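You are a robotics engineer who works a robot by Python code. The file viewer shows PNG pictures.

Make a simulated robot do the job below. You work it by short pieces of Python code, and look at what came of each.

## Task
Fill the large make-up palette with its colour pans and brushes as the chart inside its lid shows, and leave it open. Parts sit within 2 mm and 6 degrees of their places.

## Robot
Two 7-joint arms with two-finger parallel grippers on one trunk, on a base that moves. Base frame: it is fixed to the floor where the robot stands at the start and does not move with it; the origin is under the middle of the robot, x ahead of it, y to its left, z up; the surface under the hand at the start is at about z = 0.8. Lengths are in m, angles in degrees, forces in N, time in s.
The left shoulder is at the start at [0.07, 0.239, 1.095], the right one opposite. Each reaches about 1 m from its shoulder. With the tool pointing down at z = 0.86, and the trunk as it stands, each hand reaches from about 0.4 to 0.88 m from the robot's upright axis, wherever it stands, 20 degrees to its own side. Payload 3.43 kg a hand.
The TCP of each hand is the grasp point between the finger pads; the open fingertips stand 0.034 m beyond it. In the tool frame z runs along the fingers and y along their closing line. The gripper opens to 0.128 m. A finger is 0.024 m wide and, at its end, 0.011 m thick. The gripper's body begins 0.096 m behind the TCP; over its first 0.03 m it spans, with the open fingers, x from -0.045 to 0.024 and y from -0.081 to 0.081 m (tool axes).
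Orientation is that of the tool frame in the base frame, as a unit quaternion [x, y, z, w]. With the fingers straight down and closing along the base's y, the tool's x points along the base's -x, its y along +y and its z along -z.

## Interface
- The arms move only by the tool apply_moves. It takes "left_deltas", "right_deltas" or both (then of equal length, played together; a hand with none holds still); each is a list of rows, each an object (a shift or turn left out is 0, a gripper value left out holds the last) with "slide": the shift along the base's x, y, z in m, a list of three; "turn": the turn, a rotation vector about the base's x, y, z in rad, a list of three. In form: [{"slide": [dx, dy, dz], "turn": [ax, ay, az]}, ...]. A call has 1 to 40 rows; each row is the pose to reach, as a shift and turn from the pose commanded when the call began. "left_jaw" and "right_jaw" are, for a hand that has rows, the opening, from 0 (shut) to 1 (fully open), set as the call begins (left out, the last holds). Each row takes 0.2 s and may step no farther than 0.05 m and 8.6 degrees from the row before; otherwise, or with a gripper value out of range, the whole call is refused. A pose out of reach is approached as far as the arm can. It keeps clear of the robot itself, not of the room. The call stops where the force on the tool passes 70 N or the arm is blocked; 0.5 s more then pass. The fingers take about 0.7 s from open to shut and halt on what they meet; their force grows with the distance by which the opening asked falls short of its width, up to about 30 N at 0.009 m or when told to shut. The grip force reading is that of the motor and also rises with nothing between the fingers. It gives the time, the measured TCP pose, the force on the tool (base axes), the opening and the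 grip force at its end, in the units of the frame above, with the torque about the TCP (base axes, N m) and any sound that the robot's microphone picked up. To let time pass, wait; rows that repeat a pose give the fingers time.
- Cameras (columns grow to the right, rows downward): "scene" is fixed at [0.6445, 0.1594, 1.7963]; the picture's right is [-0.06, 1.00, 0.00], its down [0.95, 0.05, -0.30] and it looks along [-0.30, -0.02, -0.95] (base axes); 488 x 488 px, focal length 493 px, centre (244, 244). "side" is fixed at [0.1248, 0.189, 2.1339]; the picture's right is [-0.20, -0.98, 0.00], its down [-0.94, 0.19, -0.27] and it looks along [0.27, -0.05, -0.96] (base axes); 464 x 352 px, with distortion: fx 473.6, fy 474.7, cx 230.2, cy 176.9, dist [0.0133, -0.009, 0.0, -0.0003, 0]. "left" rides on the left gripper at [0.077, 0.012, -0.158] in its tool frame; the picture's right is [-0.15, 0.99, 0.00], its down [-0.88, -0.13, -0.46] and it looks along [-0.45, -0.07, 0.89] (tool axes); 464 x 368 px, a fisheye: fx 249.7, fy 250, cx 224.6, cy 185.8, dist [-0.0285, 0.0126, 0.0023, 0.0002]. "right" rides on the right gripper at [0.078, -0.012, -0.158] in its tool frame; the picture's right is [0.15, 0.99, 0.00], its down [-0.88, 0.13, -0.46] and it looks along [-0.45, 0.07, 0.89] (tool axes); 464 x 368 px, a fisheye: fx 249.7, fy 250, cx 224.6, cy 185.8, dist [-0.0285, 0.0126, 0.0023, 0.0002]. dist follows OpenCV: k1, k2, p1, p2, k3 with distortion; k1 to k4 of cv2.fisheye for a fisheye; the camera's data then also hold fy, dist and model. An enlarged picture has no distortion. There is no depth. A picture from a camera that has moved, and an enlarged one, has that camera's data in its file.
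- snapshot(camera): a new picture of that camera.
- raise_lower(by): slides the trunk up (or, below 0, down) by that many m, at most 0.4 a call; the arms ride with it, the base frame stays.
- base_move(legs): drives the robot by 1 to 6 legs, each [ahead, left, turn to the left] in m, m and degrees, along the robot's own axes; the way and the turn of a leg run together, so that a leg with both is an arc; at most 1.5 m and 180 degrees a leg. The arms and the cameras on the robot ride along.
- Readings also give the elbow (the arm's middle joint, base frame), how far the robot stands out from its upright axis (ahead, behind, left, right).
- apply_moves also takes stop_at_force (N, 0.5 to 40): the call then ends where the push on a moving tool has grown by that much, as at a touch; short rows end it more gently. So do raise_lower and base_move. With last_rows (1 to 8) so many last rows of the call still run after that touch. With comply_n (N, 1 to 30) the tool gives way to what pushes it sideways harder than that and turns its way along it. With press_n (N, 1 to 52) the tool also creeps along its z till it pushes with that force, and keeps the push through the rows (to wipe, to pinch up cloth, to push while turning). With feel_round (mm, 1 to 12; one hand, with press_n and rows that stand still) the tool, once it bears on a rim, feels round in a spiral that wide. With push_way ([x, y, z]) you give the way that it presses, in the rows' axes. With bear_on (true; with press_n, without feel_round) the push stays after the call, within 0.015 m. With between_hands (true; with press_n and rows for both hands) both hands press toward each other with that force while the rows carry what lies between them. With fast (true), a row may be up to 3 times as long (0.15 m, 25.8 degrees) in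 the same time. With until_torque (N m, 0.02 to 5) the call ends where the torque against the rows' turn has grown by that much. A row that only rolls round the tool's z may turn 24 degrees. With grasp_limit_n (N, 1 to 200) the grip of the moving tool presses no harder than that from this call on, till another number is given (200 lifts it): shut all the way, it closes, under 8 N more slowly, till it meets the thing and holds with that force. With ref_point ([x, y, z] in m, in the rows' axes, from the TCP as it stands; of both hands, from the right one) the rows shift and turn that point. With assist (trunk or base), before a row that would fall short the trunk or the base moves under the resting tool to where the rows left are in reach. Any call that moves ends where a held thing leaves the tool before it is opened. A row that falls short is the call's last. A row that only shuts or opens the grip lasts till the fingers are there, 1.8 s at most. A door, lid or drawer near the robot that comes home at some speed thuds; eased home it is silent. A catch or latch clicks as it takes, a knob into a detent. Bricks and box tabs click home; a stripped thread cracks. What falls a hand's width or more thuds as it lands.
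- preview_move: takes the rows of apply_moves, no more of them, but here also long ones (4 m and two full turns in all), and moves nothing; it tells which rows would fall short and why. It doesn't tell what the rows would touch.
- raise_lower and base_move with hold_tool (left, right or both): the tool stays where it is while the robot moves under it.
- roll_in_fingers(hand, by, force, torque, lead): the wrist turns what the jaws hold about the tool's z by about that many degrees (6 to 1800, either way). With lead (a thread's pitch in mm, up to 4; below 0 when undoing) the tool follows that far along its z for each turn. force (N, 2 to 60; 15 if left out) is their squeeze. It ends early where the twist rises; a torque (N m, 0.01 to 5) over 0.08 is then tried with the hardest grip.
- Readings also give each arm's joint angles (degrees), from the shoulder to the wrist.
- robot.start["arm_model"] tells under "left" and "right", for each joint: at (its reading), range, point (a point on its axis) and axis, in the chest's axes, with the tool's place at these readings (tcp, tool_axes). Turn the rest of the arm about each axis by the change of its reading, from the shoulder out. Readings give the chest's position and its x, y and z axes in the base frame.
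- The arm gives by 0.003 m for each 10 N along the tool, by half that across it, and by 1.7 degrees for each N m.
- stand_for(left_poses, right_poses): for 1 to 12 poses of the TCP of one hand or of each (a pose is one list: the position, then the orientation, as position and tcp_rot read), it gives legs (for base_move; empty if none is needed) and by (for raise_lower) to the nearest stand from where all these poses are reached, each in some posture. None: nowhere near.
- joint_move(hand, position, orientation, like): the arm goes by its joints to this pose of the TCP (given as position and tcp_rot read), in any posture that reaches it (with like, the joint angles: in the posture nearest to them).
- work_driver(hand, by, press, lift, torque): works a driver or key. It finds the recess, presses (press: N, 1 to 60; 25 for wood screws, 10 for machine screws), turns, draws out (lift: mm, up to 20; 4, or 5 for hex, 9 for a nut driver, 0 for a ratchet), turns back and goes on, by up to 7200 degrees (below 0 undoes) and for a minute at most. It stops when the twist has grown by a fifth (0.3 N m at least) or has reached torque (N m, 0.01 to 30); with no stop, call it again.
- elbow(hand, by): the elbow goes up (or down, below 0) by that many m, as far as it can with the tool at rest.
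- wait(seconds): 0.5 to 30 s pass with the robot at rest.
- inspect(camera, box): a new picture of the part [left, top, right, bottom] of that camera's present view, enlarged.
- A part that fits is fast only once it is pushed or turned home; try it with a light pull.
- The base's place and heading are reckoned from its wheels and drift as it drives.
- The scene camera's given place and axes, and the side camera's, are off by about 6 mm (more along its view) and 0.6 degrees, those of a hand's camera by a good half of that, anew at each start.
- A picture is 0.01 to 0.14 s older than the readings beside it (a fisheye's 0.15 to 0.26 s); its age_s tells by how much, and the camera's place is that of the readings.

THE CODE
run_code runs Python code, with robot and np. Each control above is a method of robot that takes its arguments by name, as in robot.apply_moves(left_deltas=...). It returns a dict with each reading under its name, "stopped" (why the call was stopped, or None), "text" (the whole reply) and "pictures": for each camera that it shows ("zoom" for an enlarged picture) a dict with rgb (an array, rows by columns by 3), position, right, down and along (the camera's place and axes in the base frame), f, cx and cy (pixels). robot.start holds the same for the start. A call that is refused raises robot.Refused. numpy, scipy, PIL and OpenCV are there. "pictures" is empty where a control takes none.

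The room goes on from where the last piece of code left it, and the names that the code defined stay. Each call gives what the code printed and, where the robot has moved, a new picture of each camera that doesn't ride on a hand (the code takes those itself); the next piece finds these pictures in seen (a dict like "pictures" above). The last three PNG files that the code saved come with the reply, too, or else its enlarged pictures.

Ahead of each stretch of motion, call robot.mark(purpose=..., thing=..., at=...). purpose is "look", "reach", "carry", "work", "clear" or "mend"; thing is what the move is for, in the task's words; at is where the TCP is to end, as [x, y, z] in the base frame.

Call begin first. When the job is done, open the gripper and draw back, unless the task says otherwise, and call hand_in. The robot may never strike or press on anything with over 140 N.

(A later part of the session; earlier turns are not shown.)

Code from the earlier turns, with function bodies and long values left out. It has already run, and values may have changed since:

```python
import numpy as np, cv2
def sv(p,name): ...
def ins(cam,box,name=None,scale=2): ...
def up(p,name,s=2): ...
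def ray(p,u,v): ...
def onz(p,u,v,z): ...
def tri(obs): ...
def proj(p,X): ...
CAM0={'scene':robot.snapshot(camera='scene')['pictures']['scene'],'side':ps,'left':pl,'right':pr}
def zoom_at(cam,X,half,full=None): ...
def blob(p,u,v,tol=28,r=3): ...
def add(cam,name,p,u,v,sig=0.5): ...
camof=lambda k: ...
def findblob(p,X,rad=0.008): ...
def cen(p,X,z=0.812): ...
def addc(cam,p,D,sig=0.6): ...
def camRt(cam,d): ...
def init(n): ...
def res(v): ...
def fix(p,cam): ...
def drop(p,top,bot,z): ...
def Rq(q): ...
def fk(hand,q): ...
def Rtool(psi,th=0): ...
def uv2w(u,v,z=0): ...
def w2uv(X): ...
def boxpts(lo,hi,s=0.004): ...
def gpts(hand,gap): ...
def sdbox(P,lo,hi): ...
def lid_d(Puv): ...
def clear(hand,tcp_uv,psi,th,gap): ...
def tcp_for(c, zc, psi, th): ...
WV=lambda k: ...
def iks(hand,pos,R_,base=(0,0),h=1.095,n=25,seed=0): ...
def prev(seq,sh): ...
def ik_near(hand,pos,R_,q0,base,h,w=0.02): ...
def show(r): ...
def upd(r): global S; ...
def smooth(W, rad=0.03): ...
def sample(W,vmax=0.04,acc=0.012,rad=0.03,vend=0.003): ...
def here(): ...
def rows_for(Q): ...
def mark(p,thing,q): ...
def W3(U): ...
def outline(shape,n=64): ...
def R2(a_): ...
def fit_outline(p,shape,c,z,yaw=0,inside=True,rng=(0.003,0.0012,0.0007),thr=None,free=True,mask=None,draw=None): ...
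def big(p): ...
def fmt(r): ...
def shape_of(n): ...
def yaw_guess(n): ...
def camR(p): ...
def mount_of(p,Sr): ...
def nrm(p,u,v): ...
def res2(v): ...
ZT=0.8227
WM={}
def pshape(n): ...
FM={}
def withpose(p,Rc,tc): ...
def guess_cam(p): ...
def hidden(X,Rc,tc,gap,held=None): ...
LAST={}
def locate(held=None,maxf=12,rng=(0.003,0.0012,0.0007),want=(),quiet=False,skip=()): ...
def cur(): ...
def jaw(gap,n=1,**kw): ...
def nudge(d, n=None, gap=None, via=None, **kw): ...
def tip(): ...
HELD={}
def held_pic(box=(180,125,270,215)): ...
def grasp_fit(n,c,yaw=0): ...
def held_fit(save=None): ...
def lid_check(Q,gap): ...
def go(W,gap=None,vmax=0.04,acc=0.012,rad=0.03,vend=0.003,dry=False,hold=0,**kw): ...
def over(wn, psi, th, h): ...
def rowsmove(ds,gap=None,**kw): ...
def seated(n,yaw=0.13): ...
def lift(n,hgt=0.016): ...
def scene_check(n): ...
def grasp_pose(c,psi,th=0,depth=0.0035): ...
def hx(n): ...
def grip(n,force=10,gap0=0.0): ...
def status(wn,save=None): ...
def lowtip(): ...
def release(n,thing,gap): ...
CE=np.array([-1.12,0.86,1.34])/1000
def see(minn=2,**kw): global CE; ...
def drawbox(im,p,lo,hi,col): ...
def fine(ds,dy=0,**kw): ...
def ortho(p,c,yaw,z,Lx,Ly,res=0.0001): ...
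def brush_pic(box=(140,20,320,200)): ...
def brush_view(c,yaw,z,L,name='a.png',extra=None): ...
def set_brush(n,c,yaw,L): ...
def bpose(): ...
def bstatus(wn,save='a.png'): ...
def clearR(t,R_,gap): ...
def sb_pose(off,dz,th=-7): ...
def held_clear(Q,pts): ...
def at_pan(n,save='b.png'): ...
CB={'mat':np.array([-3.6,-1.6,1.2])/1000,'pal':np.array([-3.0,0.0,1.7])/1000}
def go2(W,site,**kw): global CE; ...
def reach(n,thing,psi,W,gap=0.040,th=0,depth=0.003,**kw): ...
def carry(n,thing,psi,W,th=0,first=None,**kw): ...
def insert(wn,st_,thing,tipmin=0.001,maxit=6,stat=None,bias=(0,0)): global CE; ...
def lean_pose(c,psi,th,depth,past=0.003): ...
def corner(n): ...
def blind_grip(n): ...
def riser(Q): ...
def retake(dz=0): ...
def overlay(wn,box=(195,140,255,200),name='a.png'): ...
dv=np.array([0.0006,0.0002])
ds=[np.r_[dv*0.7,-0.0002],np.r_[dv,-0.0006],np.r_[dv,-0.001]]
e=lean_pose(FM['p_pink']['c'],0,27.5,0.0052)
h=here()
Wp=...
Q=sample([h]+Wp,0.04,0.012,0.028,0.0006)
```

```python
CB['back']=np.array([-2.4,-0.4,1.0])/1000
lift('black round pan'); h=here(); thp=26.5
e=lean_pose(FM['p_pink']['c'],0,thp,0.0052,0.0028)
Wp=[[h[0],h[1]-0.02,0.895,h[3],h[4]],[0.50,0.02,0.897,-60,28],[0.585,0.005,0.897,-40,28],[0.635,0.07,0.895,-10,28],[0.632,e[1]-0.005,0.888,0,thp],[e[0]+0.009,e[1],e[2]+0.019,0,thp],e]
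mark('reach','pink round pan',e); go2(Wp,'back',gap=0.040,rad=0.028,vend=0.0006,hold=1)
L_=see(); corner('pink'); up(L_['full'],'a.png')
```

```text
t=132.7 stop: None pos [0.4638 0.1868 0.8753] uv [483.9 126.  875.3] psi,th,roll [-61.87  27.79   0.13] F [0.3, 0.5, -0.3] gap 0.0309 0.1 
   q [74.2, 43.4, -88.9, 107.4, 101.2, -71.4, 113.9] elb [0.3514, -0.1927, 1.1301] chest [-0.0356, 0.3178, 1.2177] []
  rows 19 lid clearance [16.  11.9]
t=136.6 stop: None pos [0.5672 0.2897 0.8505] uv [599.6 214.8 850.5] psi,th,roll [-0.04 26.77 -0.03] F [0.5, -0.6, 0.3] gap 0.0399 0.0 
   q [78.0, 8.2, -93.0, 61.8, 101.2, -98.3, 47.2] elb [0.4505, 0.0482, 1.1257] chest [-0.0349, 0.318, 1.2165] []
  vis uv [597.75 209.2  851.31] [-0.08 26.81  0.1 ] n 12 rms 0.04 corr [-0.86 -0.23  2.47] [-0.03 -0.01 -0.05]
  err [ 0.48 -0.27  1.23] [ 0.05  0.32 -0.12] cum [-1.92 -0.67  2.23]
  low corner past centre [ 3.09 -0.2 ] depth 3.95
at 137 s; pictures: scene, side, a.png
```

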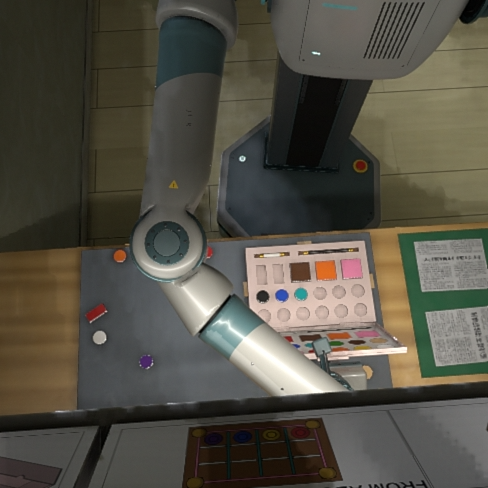

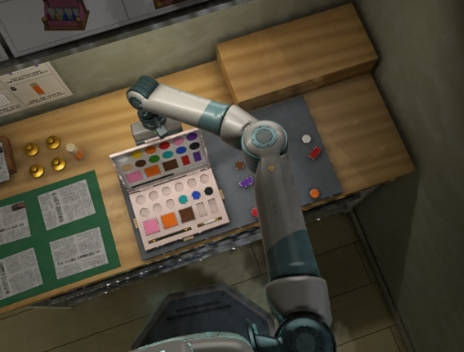

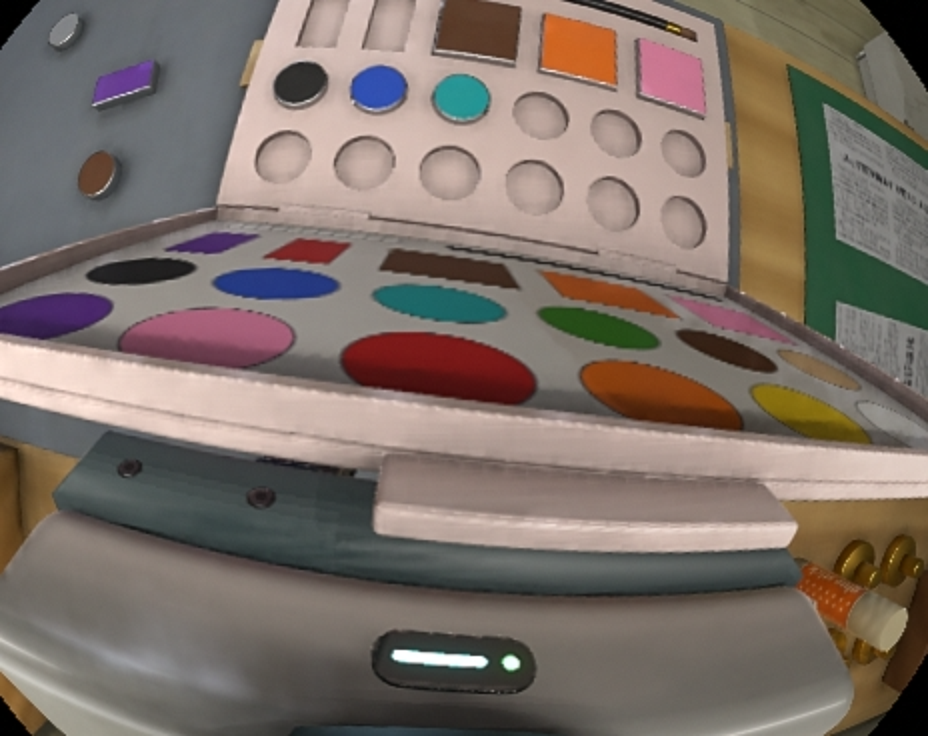

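```python
D_=np.array([-0.0002,0,-0.0009]); mark('reach','pink round pan',here()[:3]+D_); fine([D_])
blind_grip('pink'); h=here(); th=h[4]
PSI=168; e=over('pink',PSI,th,0.0022)
Wb=[[h[0]+0.014,h[1],h[2]+0.026,h[3],th],[0.63,0.07,0.893,0,th],[0.585,-0.012,0.895,0,th],[0.47,-0.015,0.897,25,th],[0.455,0.06,0.897,100,th],[0.49,0.145,0.893,150,th],[e[0]-0.004,e[1],e[2]+0.02,PSI,th],e]
Q,tx=go(Wb,rad=0.025,acc=0.009,dry=True); print(tx,riser(Q))
for q_ in Q[::2]: print(q_.round(3),np.round(np.array(clearR(q_[:3],Rtool(q_[3],q_[4]),0.025))*1000))
```

```text
move [-0.2  0.  -0.9]  F [0.3, -0.2, -0.7] gap 0.0399
t=138.3 stop: None pos [0.5652 0.2889 0.8506] uv [597.5 214.3 850.6] psi,th,roll [-0.17 26.66 -0.07] F [0.0, 0.2, 0.5] gap 0.0249 8.1 
   q [78.0, 8.2, -93.0, 61.8, 101.1, -98.4, 47.3] elb [0.451, 0.0507, 1.1263] chest [-0.0348, 0.3179, 1.2165] []
  vis uv [597.16 209.   849.79] [-0.2  26.82 -0.07] n 12 rms 0.04 corr [ 0.17  1.5  -0.33] [ 0.01 -0.01 -0.04]
  err [-0.38 -0.2  -0.62] [-0.15 -0.01 -0.04] cum [-2.3  -0.87  1.61]
  low corner past centre [ 2.5  -0.49] depth 5.46
{'n': 'pink', 'T': array([-0.0073, -0.    ,  0.0303]), 'dyaw': 0.0, 'th': np.float64(26.81755505821411)}
  rows 36 lid clearance [ 7.5 13.8]
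every row is in reach 63
[ 0.6    0.209  0.854 -0.198 26.818] [18. 14.  7.]
[ 0.614  0.19   0.878 -0.172 26.818] [21. 17. 31.]
[ 0.623  0.122  0.887 -0.074 26.818] [27. 27. 39.]
[ 0.617  0.046  0.894  0.    26.818] [32. 29. 46.]
[ 0.571 -0.012  0.895  3.061 26.818] [80. 46. 48.]
[ 0.507 -0.014  0.896 16.909 26.818] [86. 55. 49.]
[ 0.469 -0.009  0.897 30.757 26.818] [112.  74.  50.]
[ 0.466  0.005  0.897 44.605 26.818] [107.  68.  50.]
[ 0.463  0.018  0.897 58.453 26.818] [97. 69. 50.]
[ 0.461  0.032  0.897 72.3   26.818] [95. 63. 50.]
[ 0.458  0.046  0.897 86.148 26.818] [89. 72. 50.]
[ 0.456  0.061  0.897 99.996 26.818] [82. 89. 50.]
[  0.465   0.084   0.896 113.844  26.818] [65. 90. 49.]
[  0.474   0.107   0.895 127.692  26.818] [49. 92. 48.]
[  0.484   0.131   0.894 141.54   26.818] [39. 96. 46.]
[  0.495   0.152   0.89  155.214  26.818] [ 29. 100.  43.]
[  0.503   0.164   0.884 164.977  26.818] [ 21. 100.  37.]
[  0.509   0.167   0.866 168.     26.818] [ 9. 91. 19.]
at 138 s; pictures: scene, side, 595_zoom.png, 596_zoom.png, 597_zoom.png
```

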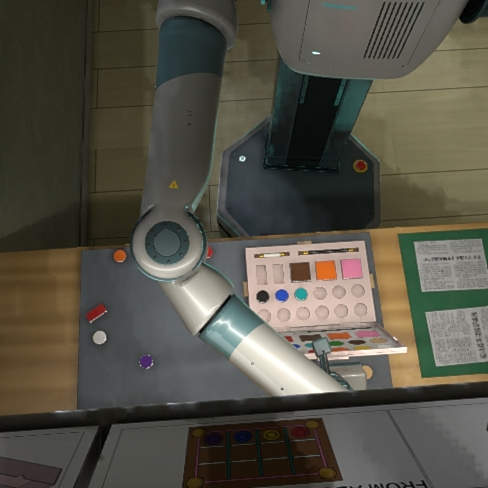

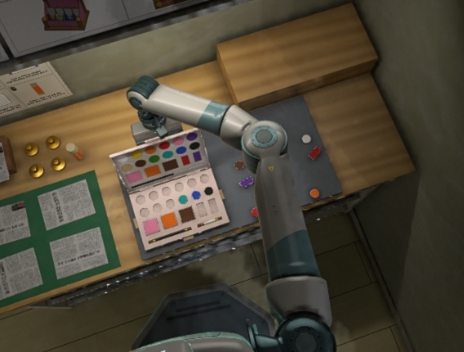

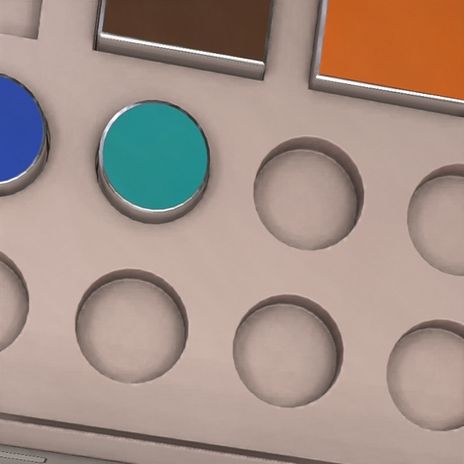

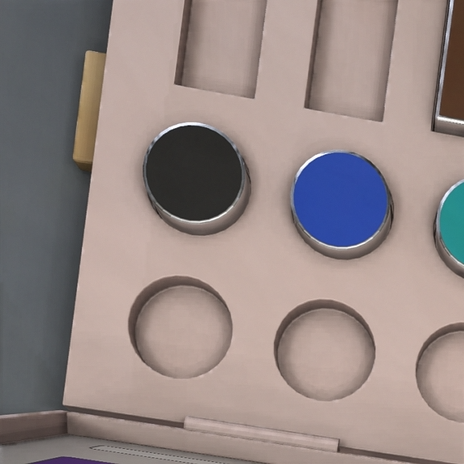

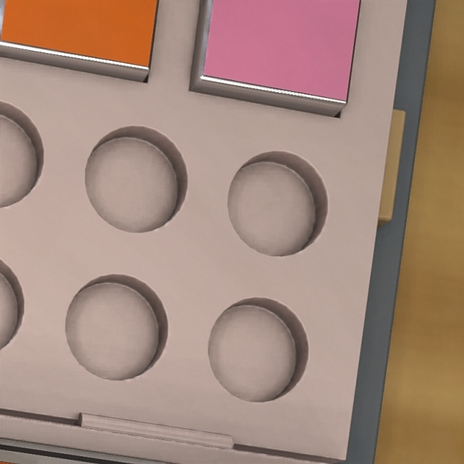

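```python
PSI=171; e=over('pink',PSI,th,0.0028); e[0]-=0.0005
Wb=[[h[0]+0.014,h[1],h[2]+0.026,h[3],th],[0.63,0.07,0.893,0,th],[0.585,-0.008,0.895,0,th],[0.48,-0.005,0.897,25,th],[0.465,0.07,0.897,100,th],[0.49,0.145,0.893,150,th],[e[0]-0.004,e[1],e[2]+0.02,PSI,th],e]
mark('carry','pink round pan',e); go2(Wb,'pal',rad=0.025,vmax=0.043,acc=0.009,vend=0.0006,hold=1)
st_=status('pink','b.png'); overlay('pink'); up(LAST['full'],'c.png')
```

```text
rows 35 lid clearance [ 8.5 13.9]
t=145.5 stop: None pos [0.4866 0.2347 0.8644] uv [512.6 170.6 864.4] psi,th,roll [171.15  26.38   0.12] F [0.3, -0.4, 0.4] gap 0.0248 7.2 
   q [90.9, 23.6, -118.0, 127.1, 47.5, -78.0, -64.0] elb [0.4391, -0.0654, 1.2144] chest [-0.0354, 0.3168, 1.2225] []
  vis uv [509.64 165.63 866.8 ] [171.12  26.35   0.29] n 7 rms 0.08 corr [-0.58  1.75  1.71] [-0.12  0.05 -0.11]
  err [ 0.41 -1.46  3.01] [-0.24  0.48 -0.01] cum [-2.59 -1.46  4.71]
  held c=[515.46 164.7 ] yaw=171.12 grow=-0.04 n=58 rms=0.04 shift in hand [-0.96  0.28] bottom over tray 5.75
  >> to well [1.32 1.28] yaw 0.00 bottom 5.75
at 145 s; pictures: scene, side, b.png, a.png, c.png
```

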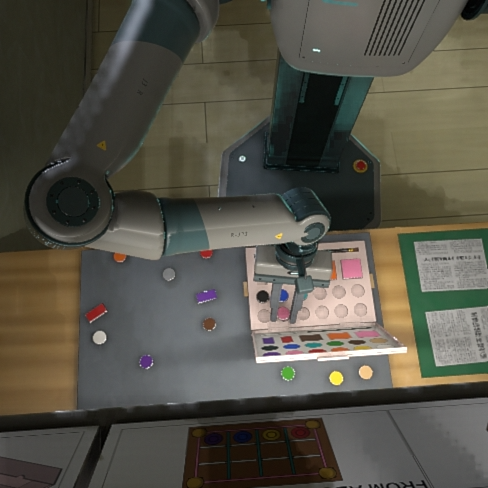

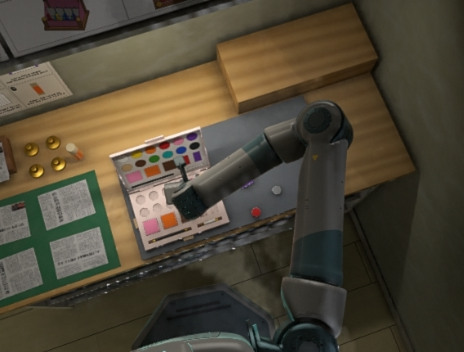

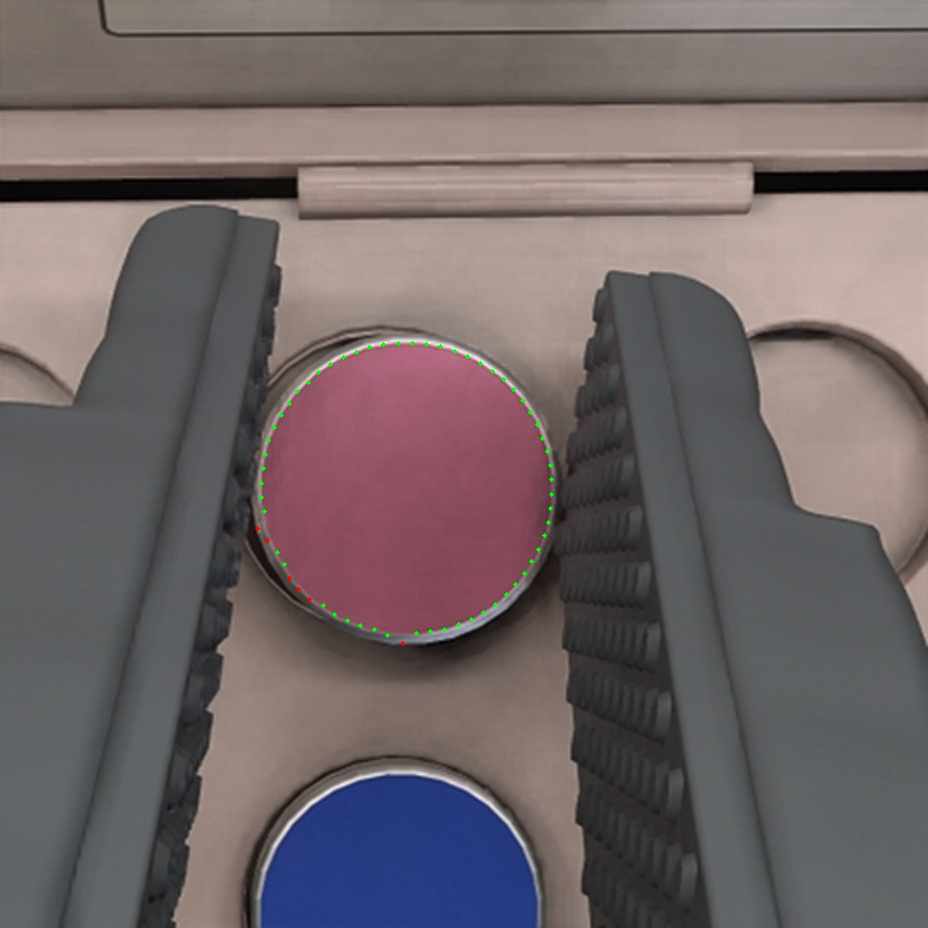

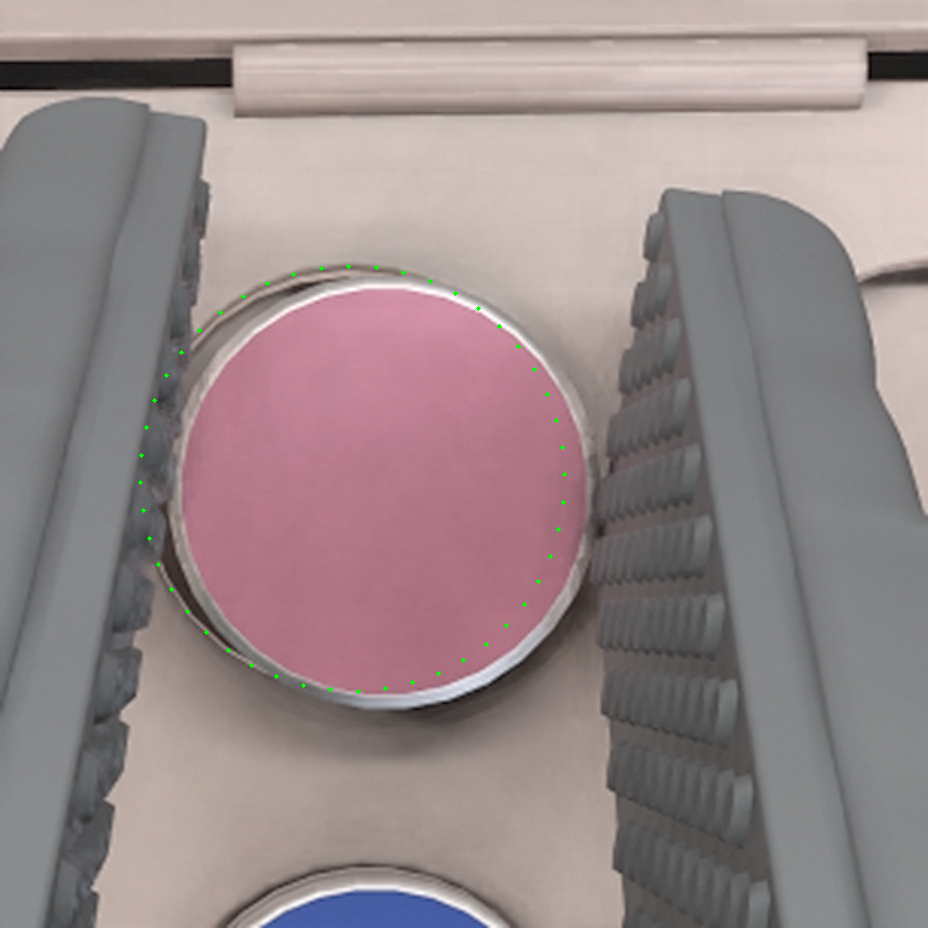

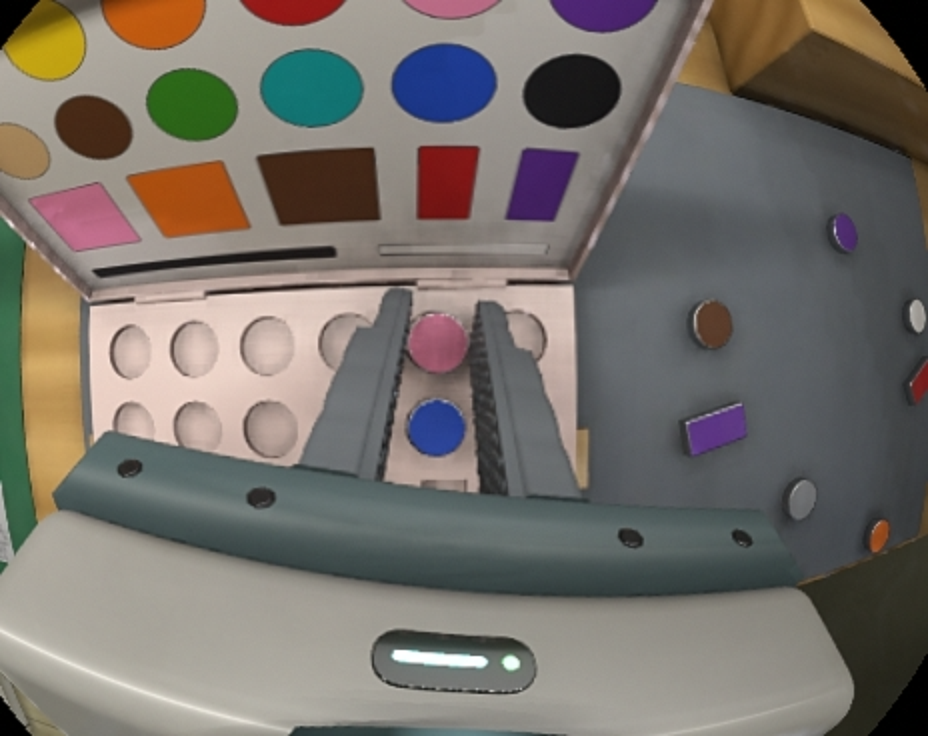

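```python
d,dy,b=retake(-0.0002)
D_=np.r_[d*np.array([0.9,0.65]),0.002-b+0.0008]; mark('carry','pink round pan',here()[:3]+D_); fine([D_*s for s in(0.45,0.85,0.97,1,1)])
st_=status('pink'); overlay('pink')
u,v=proj(fix(CAM0['scene'],'scene'),uv2w(*WM['pink'],ZT))[0]; _=ins('scene',[int(u)-20,int(v)-20,int(u)+20,int(v)+20],'b.png')
```

```text
move [ 1.18  0.84 -2.75]  F [-0.2, -0.1, -0.6] gap 0.0248
  vis uv [511.12 167.   862.29] [171.06  26.51   0.22] n 7 rms 0.09 corr [-0.13  0.99 -0.71] [-0.1   0.05 -0.15]
  err [ 0.3   0.54 -1.75] [ 0.06 -0.16 -0.02] cum [-2.29 -0.93  2.95]
  held c=[517.03 166.08] yaw=171.06 grow=-0.03 n=61 rms=0.06 shift in hand [-0.01  0.  ] bottom over tray 1.06
  >> to well [-0.25 -0.1 ] yaw 0.00 bottom 1.06
at 147 s; pictures: scene, side, a.png, b.png
```

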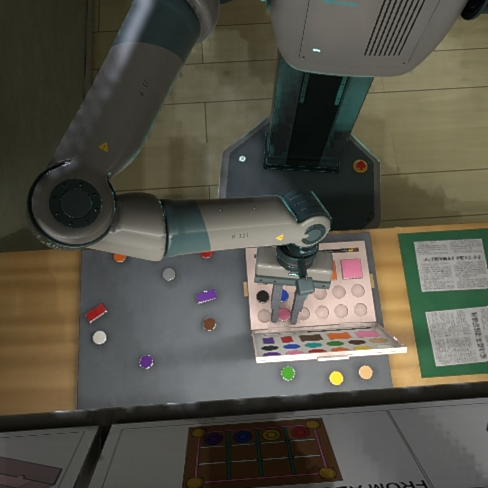

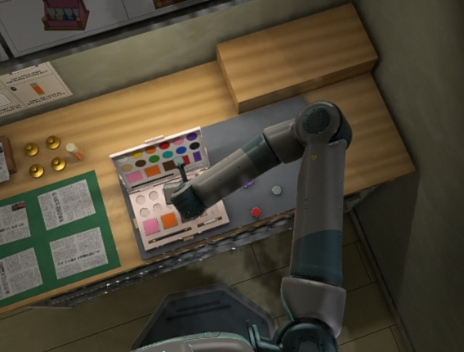

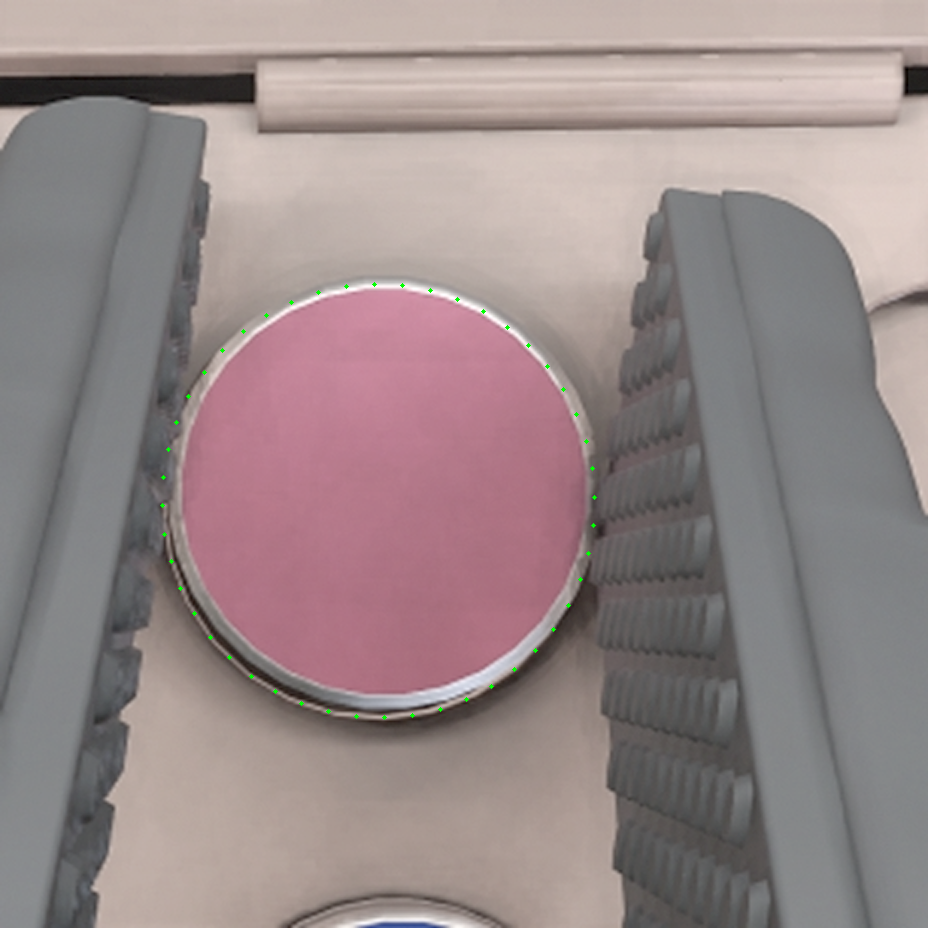

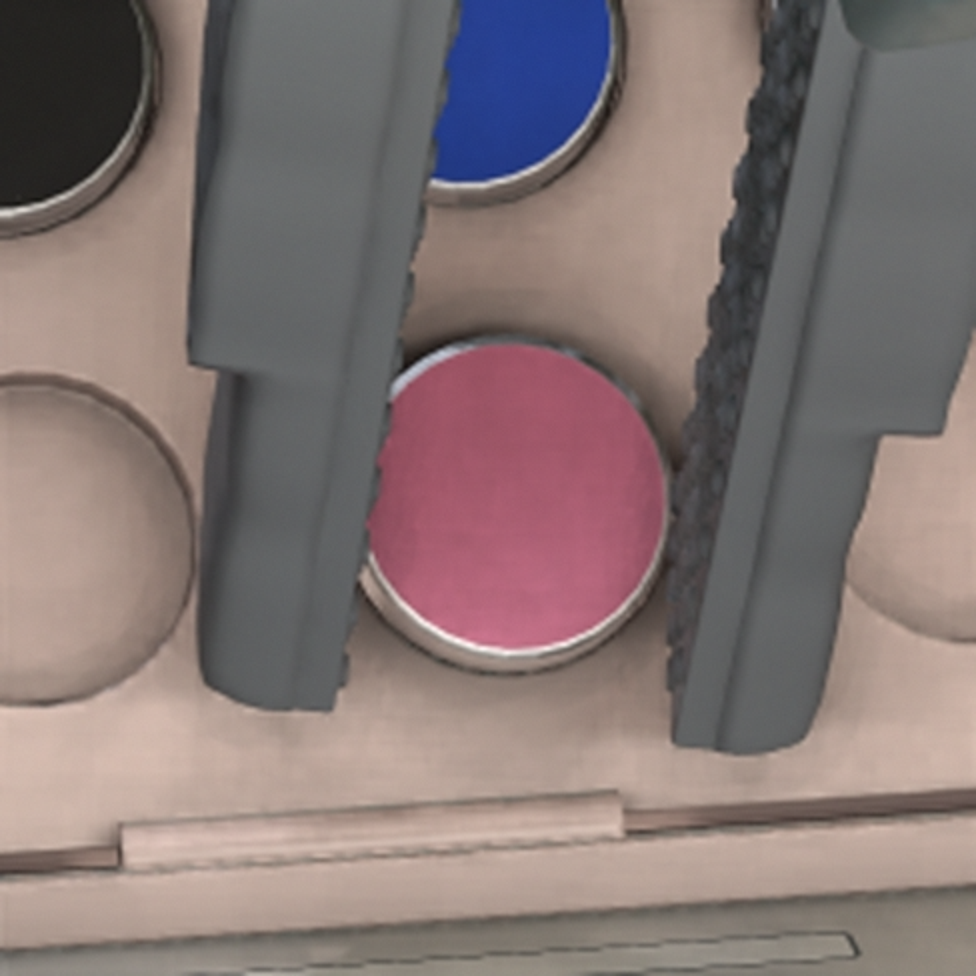

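```python
de=np.array([-0.0001,-0.0001]); ds=[np.r_[de,-z] for z in(0.0008,0.0017,0.0025,0.003)]
mark('carry','pink round pan',here()[:3]+ds[-1]); r=fine(ds,stop_at_force=3); st_=status('pink'); overlay('pink'); print(lowtip()*1000)
if r['stopped']: CE[2]=CB['pal'][2]
```

```text
move [-0.1 -0.1 -3. ]  F [-1.1, 0.3, -0.3] gap 0.0248
  vis uv [510.4  166.71 859.5 ] [171.07  26.39   0.2 ] n 7 rms 0.06 corr [ 0.48 -0.99  0.07] [ 0.01  0.   -0.16]
  err [-0.62 -0.19  0.21] [0.02 0.12 0.01] cum [-2.91 -1.11  3.16]
  held c=[516.26 165.81] yaw=171.07 grow=-0.04 n=59 rms=0.04 shift in hand [ 0. -0.] bottom over tray -1.75
  >> to well [0.52 0.17] yaw 0.00 bottom -1.75
1.0094788033430113
at 148 s; pictures: scene, side, a.png
```

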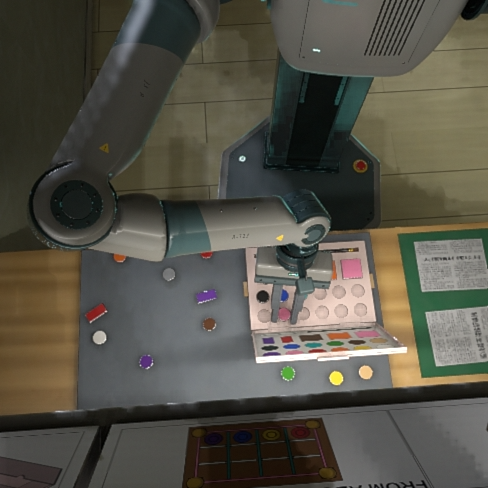

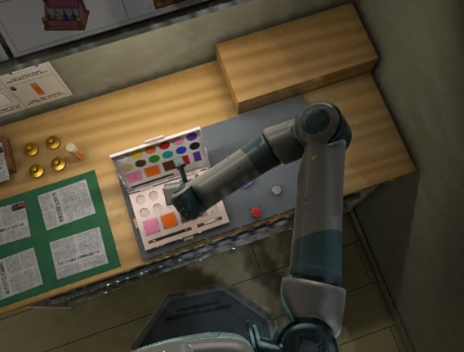

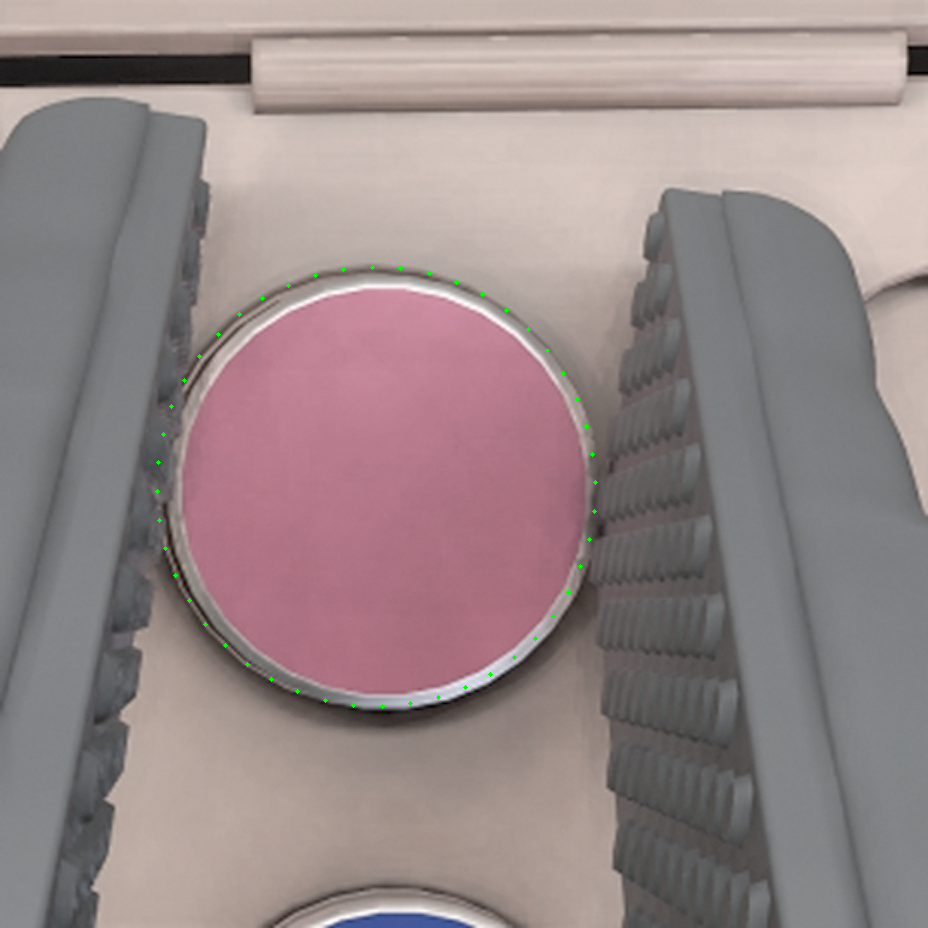

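```python
r=release('pink','pink round pan',0.030); assert r['n']>50 and abs(r['grow'])<0.00012
e=here(); e[2]+=0.016; e[0]-=0.005; mark('clear','pink round pan',e); rowsmove([[-0.005*s,0,0.016*s] for s in(0.12,0.45,0.85,1)])
f=FM['p_purpleR']; psi=f['yaw']+180; scene_check('purpleR'); e=grasp_pose(f['c'],psi,0,0.0035); h=here()
W=[[h[0]-0.015,h[1]-0.01,0.892,h[3]-6,h[4]-2],[e[0],e[1]+0.005,0.892,psi+3,1],e]
mark('reach','purple oblong pan',e); go2(W,'mat',gap=0.034,rad=0.028,vend=0.0008); r,rel,dep=at_pan('purpleR')
```

```text
t=148.3 stop: None pos [0.4854 0.2373 0.8581] uv [511.8 173.3 858.1] psi,th,roll [171.06  26.38   0.21] F [0.4, 0.5, 0.3] gap 0.0301 0.1 
   q [90.2, 23.1, -118.2, 126.4, 47.0, -78.0, -63.9] elb [0.4364, -0.0654, 1.2096] chest [-0.0353, 0.317, 1.2225] []
  vis uv [510.46 167.94 858.76] [171.09  26.35   0.27] n 7 rms 0.08 corr [-0.71  0.26 -0.19] [-0.09  0.03 -0.09]
  err [ 0.06  1.23 -0.74] [-0.06  0.04 -0.01] cum [-2.85  0.12  2.42]
  seated pink c=[516.39 166.27] yaw=0.12 grow=-0.03 n=57 rms=0.06 off [-0.39  0.29]
t=149.5 stop: None pos [0.4803 0.2363 0.8756] uv [506.6 173.  875.6] psi,th,roll [171.15  26.38   0.12] F [-0.2, 0.6, 0.0] gap 0.0301 0.0 
   q [91.8, 23.5, -117.3, 128.5, 48.6, -79.1, -63.4] elb [0.4372, -0.0641, 1.2189] chest [-0.0354, 0.317, 1.2225] []
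  scene purpleR (array([0.11, 0.08]), 63)
  rows 15 lid clearance [18.2 71.4]
t=153.0 stop: None pos [0.4649 0.0825 0.8514] uv [471.6  22.4 851.4] psi,th,roll [102.61   0.25  -0.04] F [-0.5, -0.3, -1.3] gap 0.0343 0.0 
   q [85.9, 47.5, -107.5, 119.3, 76.8, -73.8, -35.5] elb [0.3425, -0.2174, 1.1904] chest [-0.0348, 0.3173, 1.2229] []
  vis uv [468.3   17.32 852.01] [102.44   0.44   0.01] n 4 rms 0.04 corr [-0.87 -0.23  0.44] [-0.    0.01 -0.1 ]
  err [-0.53  1.11  2.01] [-0.41 -0.14  0.18] cum [-4.13 -0.49  3.21]
  pan c=[468.82  16.21] yaw=-77.88 grow=-0.05 n=63 rms=0.06 rel tip [-0.94 -0.28] depth 1.58
at 153 s; pictures: scene, side, a.png, b.png
```

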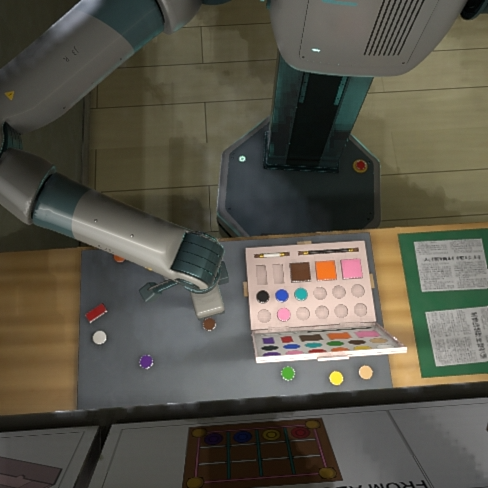

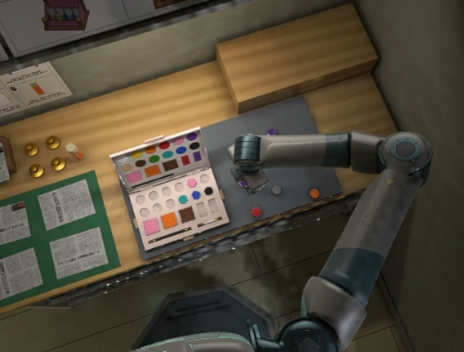

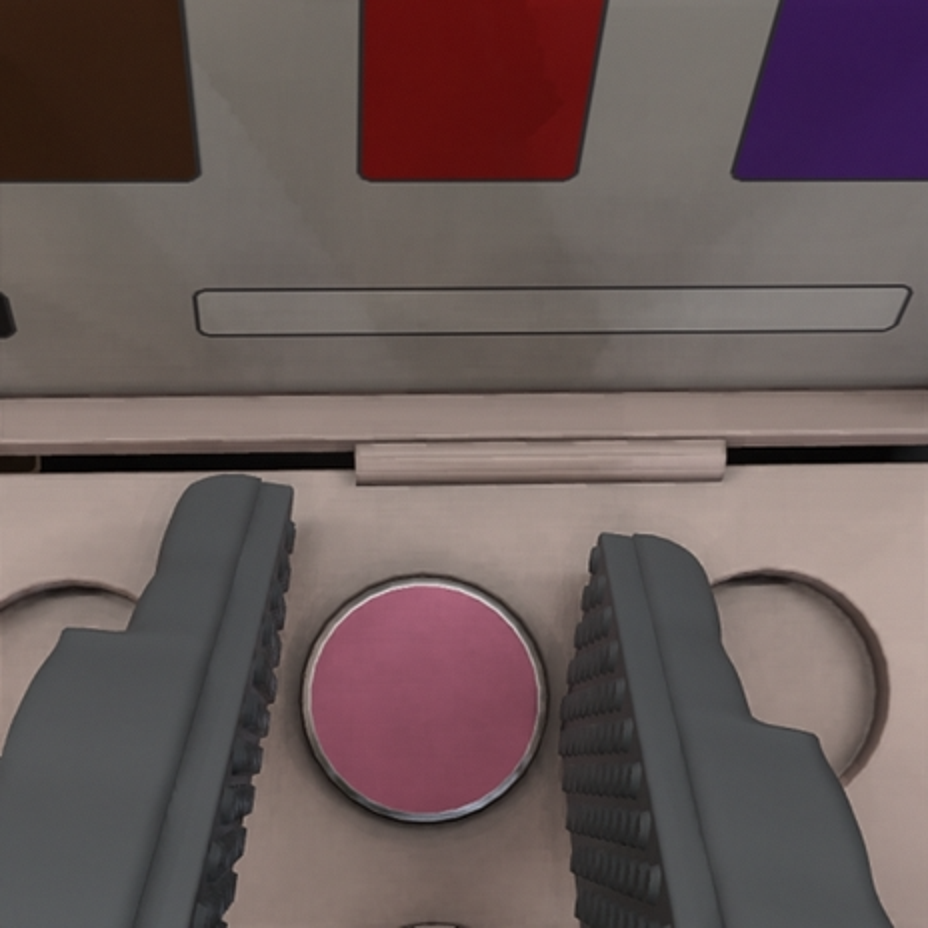

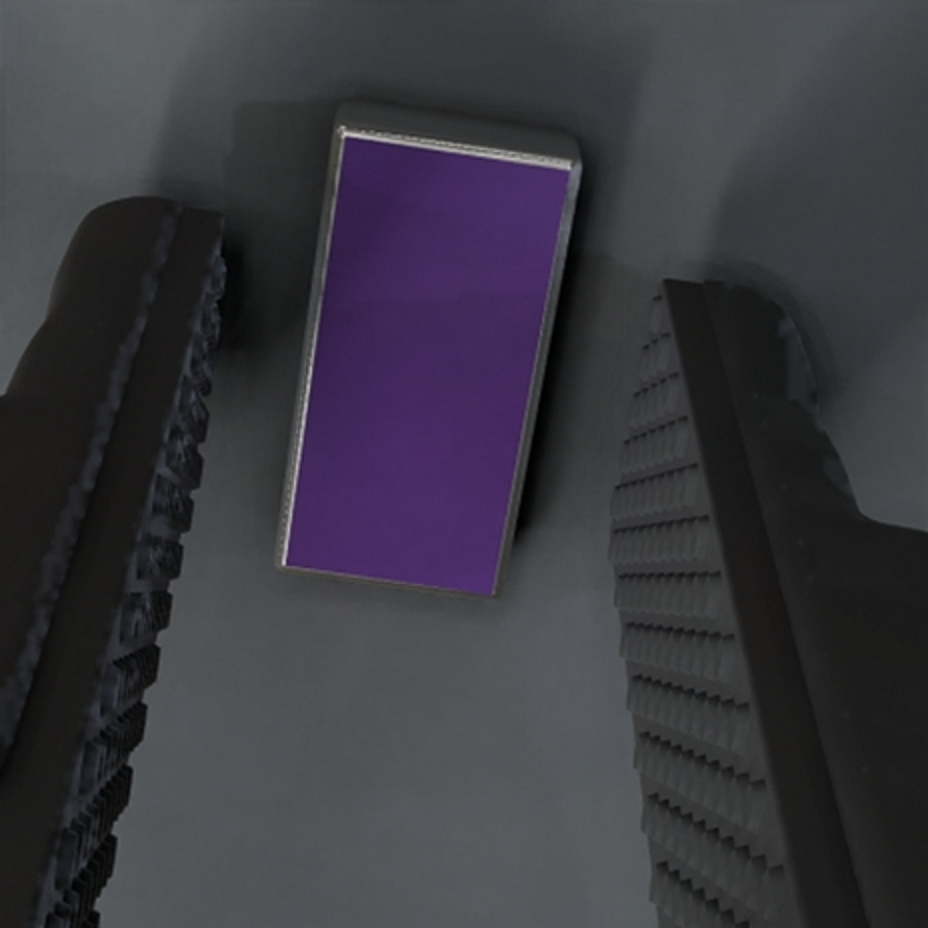

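```python
def trim(thing,dep,want=0.003,lo=0.0021,hi=0.004,rel=None):
    dz=0 if lo<=dep<=hi else (dep-want)*0.75
    if dz: D_=np.array([0,0,dz]); mark('reach',thing,here()[:3]+D_); fine([D_] if abs(dz)<0.0015 else [D_*0.7,D_])
trim('purple oblong pan',dep,0.0036)
r=grip('purpleR'); print('depth',(0.034-HELD['T'][2])*1000)
h=here(); st_=carry('purpleR','purple oblong pan',0.13-HELD['dyaw'],[],first=[h[0],h[1],0.889,h[3]-3,0],vmax=0.043)
ok=insert('purpleR',st_,'purple oblong pan',tipmin=0.0012); print(ok)
```

```text
move [ 0.    0.   -1.51]  F [0.0, -0.4, -0.5] gap 0.0343
t=155.0 stop: None pos [0.4651 0.083  0.8505] uv [471.9  22.9 850.5] psi,th,roll [102.45   0.23   0.12] F [-0.7, 1.1, 1.4] gap 0.0195 8.7 
   q [85.7, 47.4, -107.5, 119.1, 76.8, -73.8, -35.7] elb [0.3438, -0.2161, 1.19] chest [-0.035, 0.3175, 1.2229] []
  vis uv [468.07  17.51 849.89] [102.48   0.37   0.18] n 3 rms 0.07 corr [-0.04  0.27 -0.22] [-0.01 -0.02  0.01]
  err [-0.22  0.18 -0.6 ] [0.01 0.18 0.04] cum [-4.35 -0.31  2.6 ]
  held c=[468.37  16.03] yaw=102.40 grow=-0.04 n=62 rms=0.06 tool [ 1.31 -0.06 30.4 ] dyaw -0.08
depth 3.6007314831693615
  rows 20 lid clearance [81.5 77.7]
t=159.2 stop: None pos [0.4175 0.1892 0.8638] uv [438.3 134.3 863.8] psi,th,roll [ 0.22  0.13 -0.22] F [0.6, -0.1, 0.6] gap 0.0194 7.7 
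   q [80.7, 35.4, -99.8, 125.7, 74.7, -82.5, 84.5] elb [0.3939, -0.1427, 1.1572] chest [-0.0348, 0.3169, 1.2205] []
  vis uv [435.89 129.01 865.52] [ 0.14  0.19 -0.42] n 9 rms 0.07 corr [ 0.99 -0.22  2.1 ] [-0.01  0.01 -0.18]
  err [0.93 0.15 2.22] [-0.44  0.14 -0.07] cum [-2.07  0.15  3.92]
  held c=[434.52 128.67] yaw=0.14 grow=-0.05 n=64 rms=0.05 shift in hand [ 0.04 -0.04] bottom over tray 4.42
  >> to well [-0.87  0.11] yaw -0.01 bottom 4.42
  move [-0.56  0.16 -6.98]  F [0.0, 1.4, -0.3] gap 0.0194
  vis uv [435.09 128.66 858.75] [ 0.2   0.09 -0.4 ] n 10 rms 0.14 corr [-0.68  0.22 -0.55] [-0.1  -0.    0.03]
  err [-0.24 -0.51  0.21] [ 0.04 -0.1   0.06] cum [-2.31 -0.36  4.13]
  held c=[433.77 128.35] yaw=0.18 grow=-0.05 n=64 rms=0.06 shift in hand [ 0.04 -0.04] bottom over tray -2.35
  >> to well [-0.12  0.44] yaw -0.05 bottom -2.35
  IN, bottom -2.35 tip 2.03
True
at 161 s; pictures: scene, side, a.png
```

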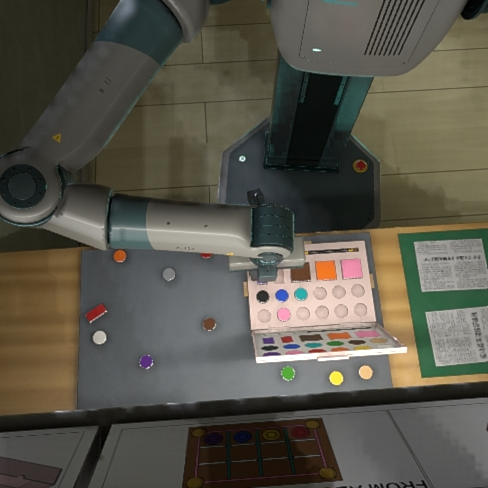

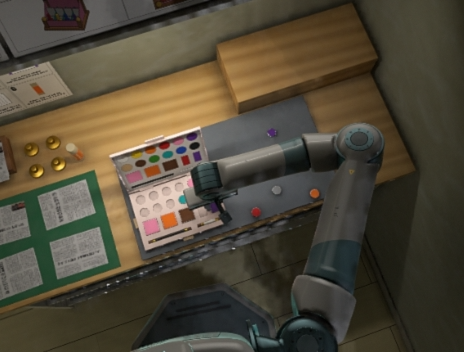

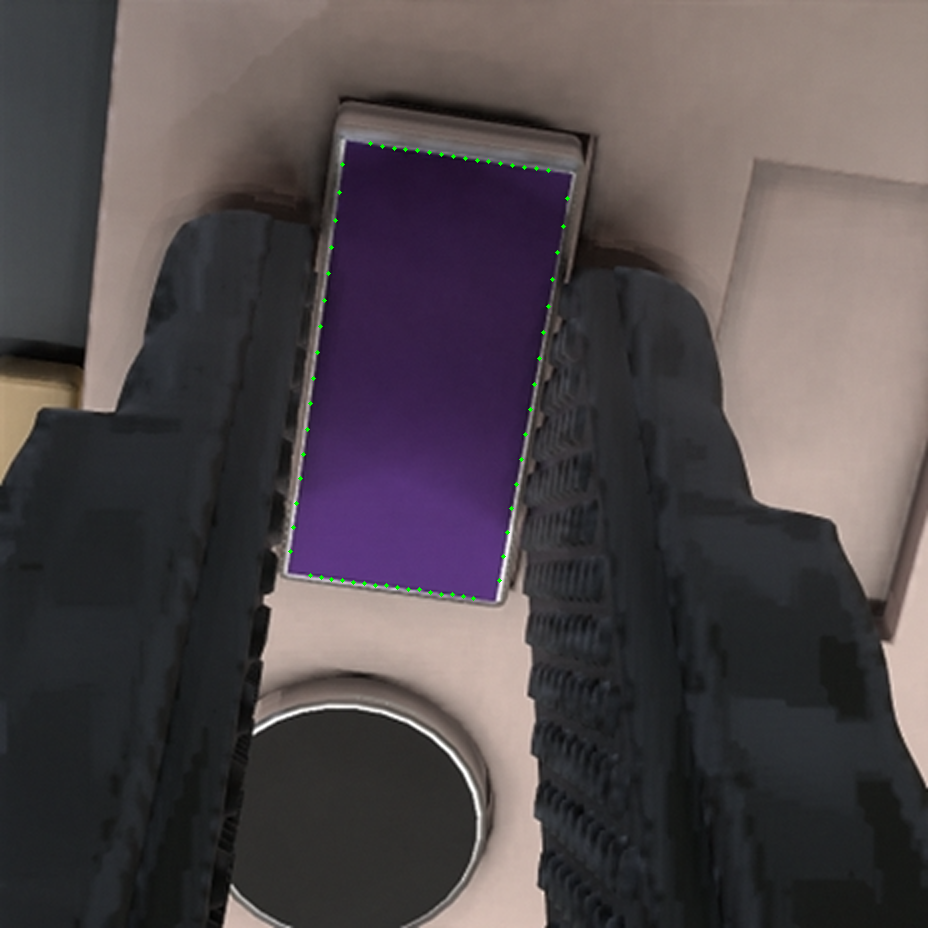

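```python
r=release('purpleR','purple oblong pan',0.0235); assert r['n']>50 and abs(r['grow'])<0.00012
CB['pal'][:]=[-0.0026,-0.0003,0.0033]; CB['mat'][:]=[-0.0036,-0.0014,0.0026]; CB['back'][:]=[-0.0024,-0.0005,0.0026]
lift('purple oblong pan')
r,rel,dep=reach('redR','red oblong pan',FM['p_redR']['yaw'],[],gap=0.034,depth=0.003)
```

```text
t=161.3 stop: None pos [0.4155 0.1875 0.8568] uv [436.1 132.9 856.8] psi,th,roll [ 0.22  0.14 -0.34] F [0.5, 0.2, 0.1] gap 0.0235 0.0 
   q [80.1, 35.2, -100.8, 125.3, 73.6, -81.8, 84.6] elb [0.3917, -0.1454, 1.1537] chest [-0.0344, 0.3171, 1.2229] []
  vis uv [434.13 129.1  857.73] [ 0.15  0.15 -0.42] n 9 rms 0.14 corr [-0.67  0.4  -1.13] [-0.05  0.   -0.06]
  err [-0.96  0.43 -1.01] [-0.03  0.06 -0.04] cum [-3.27  0.08  3.11]
  seated purpleR c=[433.09 128.37] yaw=0.02 grow=-0.09 n=64 rms=0.04 off [-0.56 -0.42]
t=162.7 stop: None pos [0.4168 0.1883 0.8735] uv [437.4 133.5 873.5] psi,th,roll [ 0.22  0.14 -0.34] F [-1.0, -0.1, -0.1] gap 0.0235 0.1 
   q [81.5, 35.5, -99.7, 126.2, 75.5, -82.8, 84.7] elb [0.3931, -0.1452, 1.1602] chest [-0.0343, 0.317, 1.2229] []
  scene redR (array([0.02, 0.15]), 63)
  rows 14 lid clearance [ 89.1 110.2]
t=166.6 stop: None pos [ 0.513  -0.1296  0.8505] uv [ 492.2 -194.1  850.5] psi,th,roll [-58.53  -0.31   0.15] F [0.7, -0.9, -1.0] gap 0.0347 0.1 
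   q [78.4, 66.0, -96.0, 102.0, 81.3, -74.5, 88.7] elb [0.233, -0.3002, 1.1835] chest [-0.0348, 0.3165, 1.2251] []
  vis uv [ 488.86 -201.09  850.57] [-58.48  -0.3    0.19] n 3 rms 0.07 corr [ 0.05 -2.63 -0.66] [-0.04  0.04 -0.01]
  err [0.57 1.27 0.07] [-0.12 -0.34 -0.02] cum [-3.03 -0.13  2.67]
  pan c=[ 488.21 -202.33] yaw=-58.36 grow=-0.08 n=64 rms=0.04 rel tip [ 0.54 -1.33] depth 3.00
at 167 s; pictures: scene, side, a.png, b.png
```

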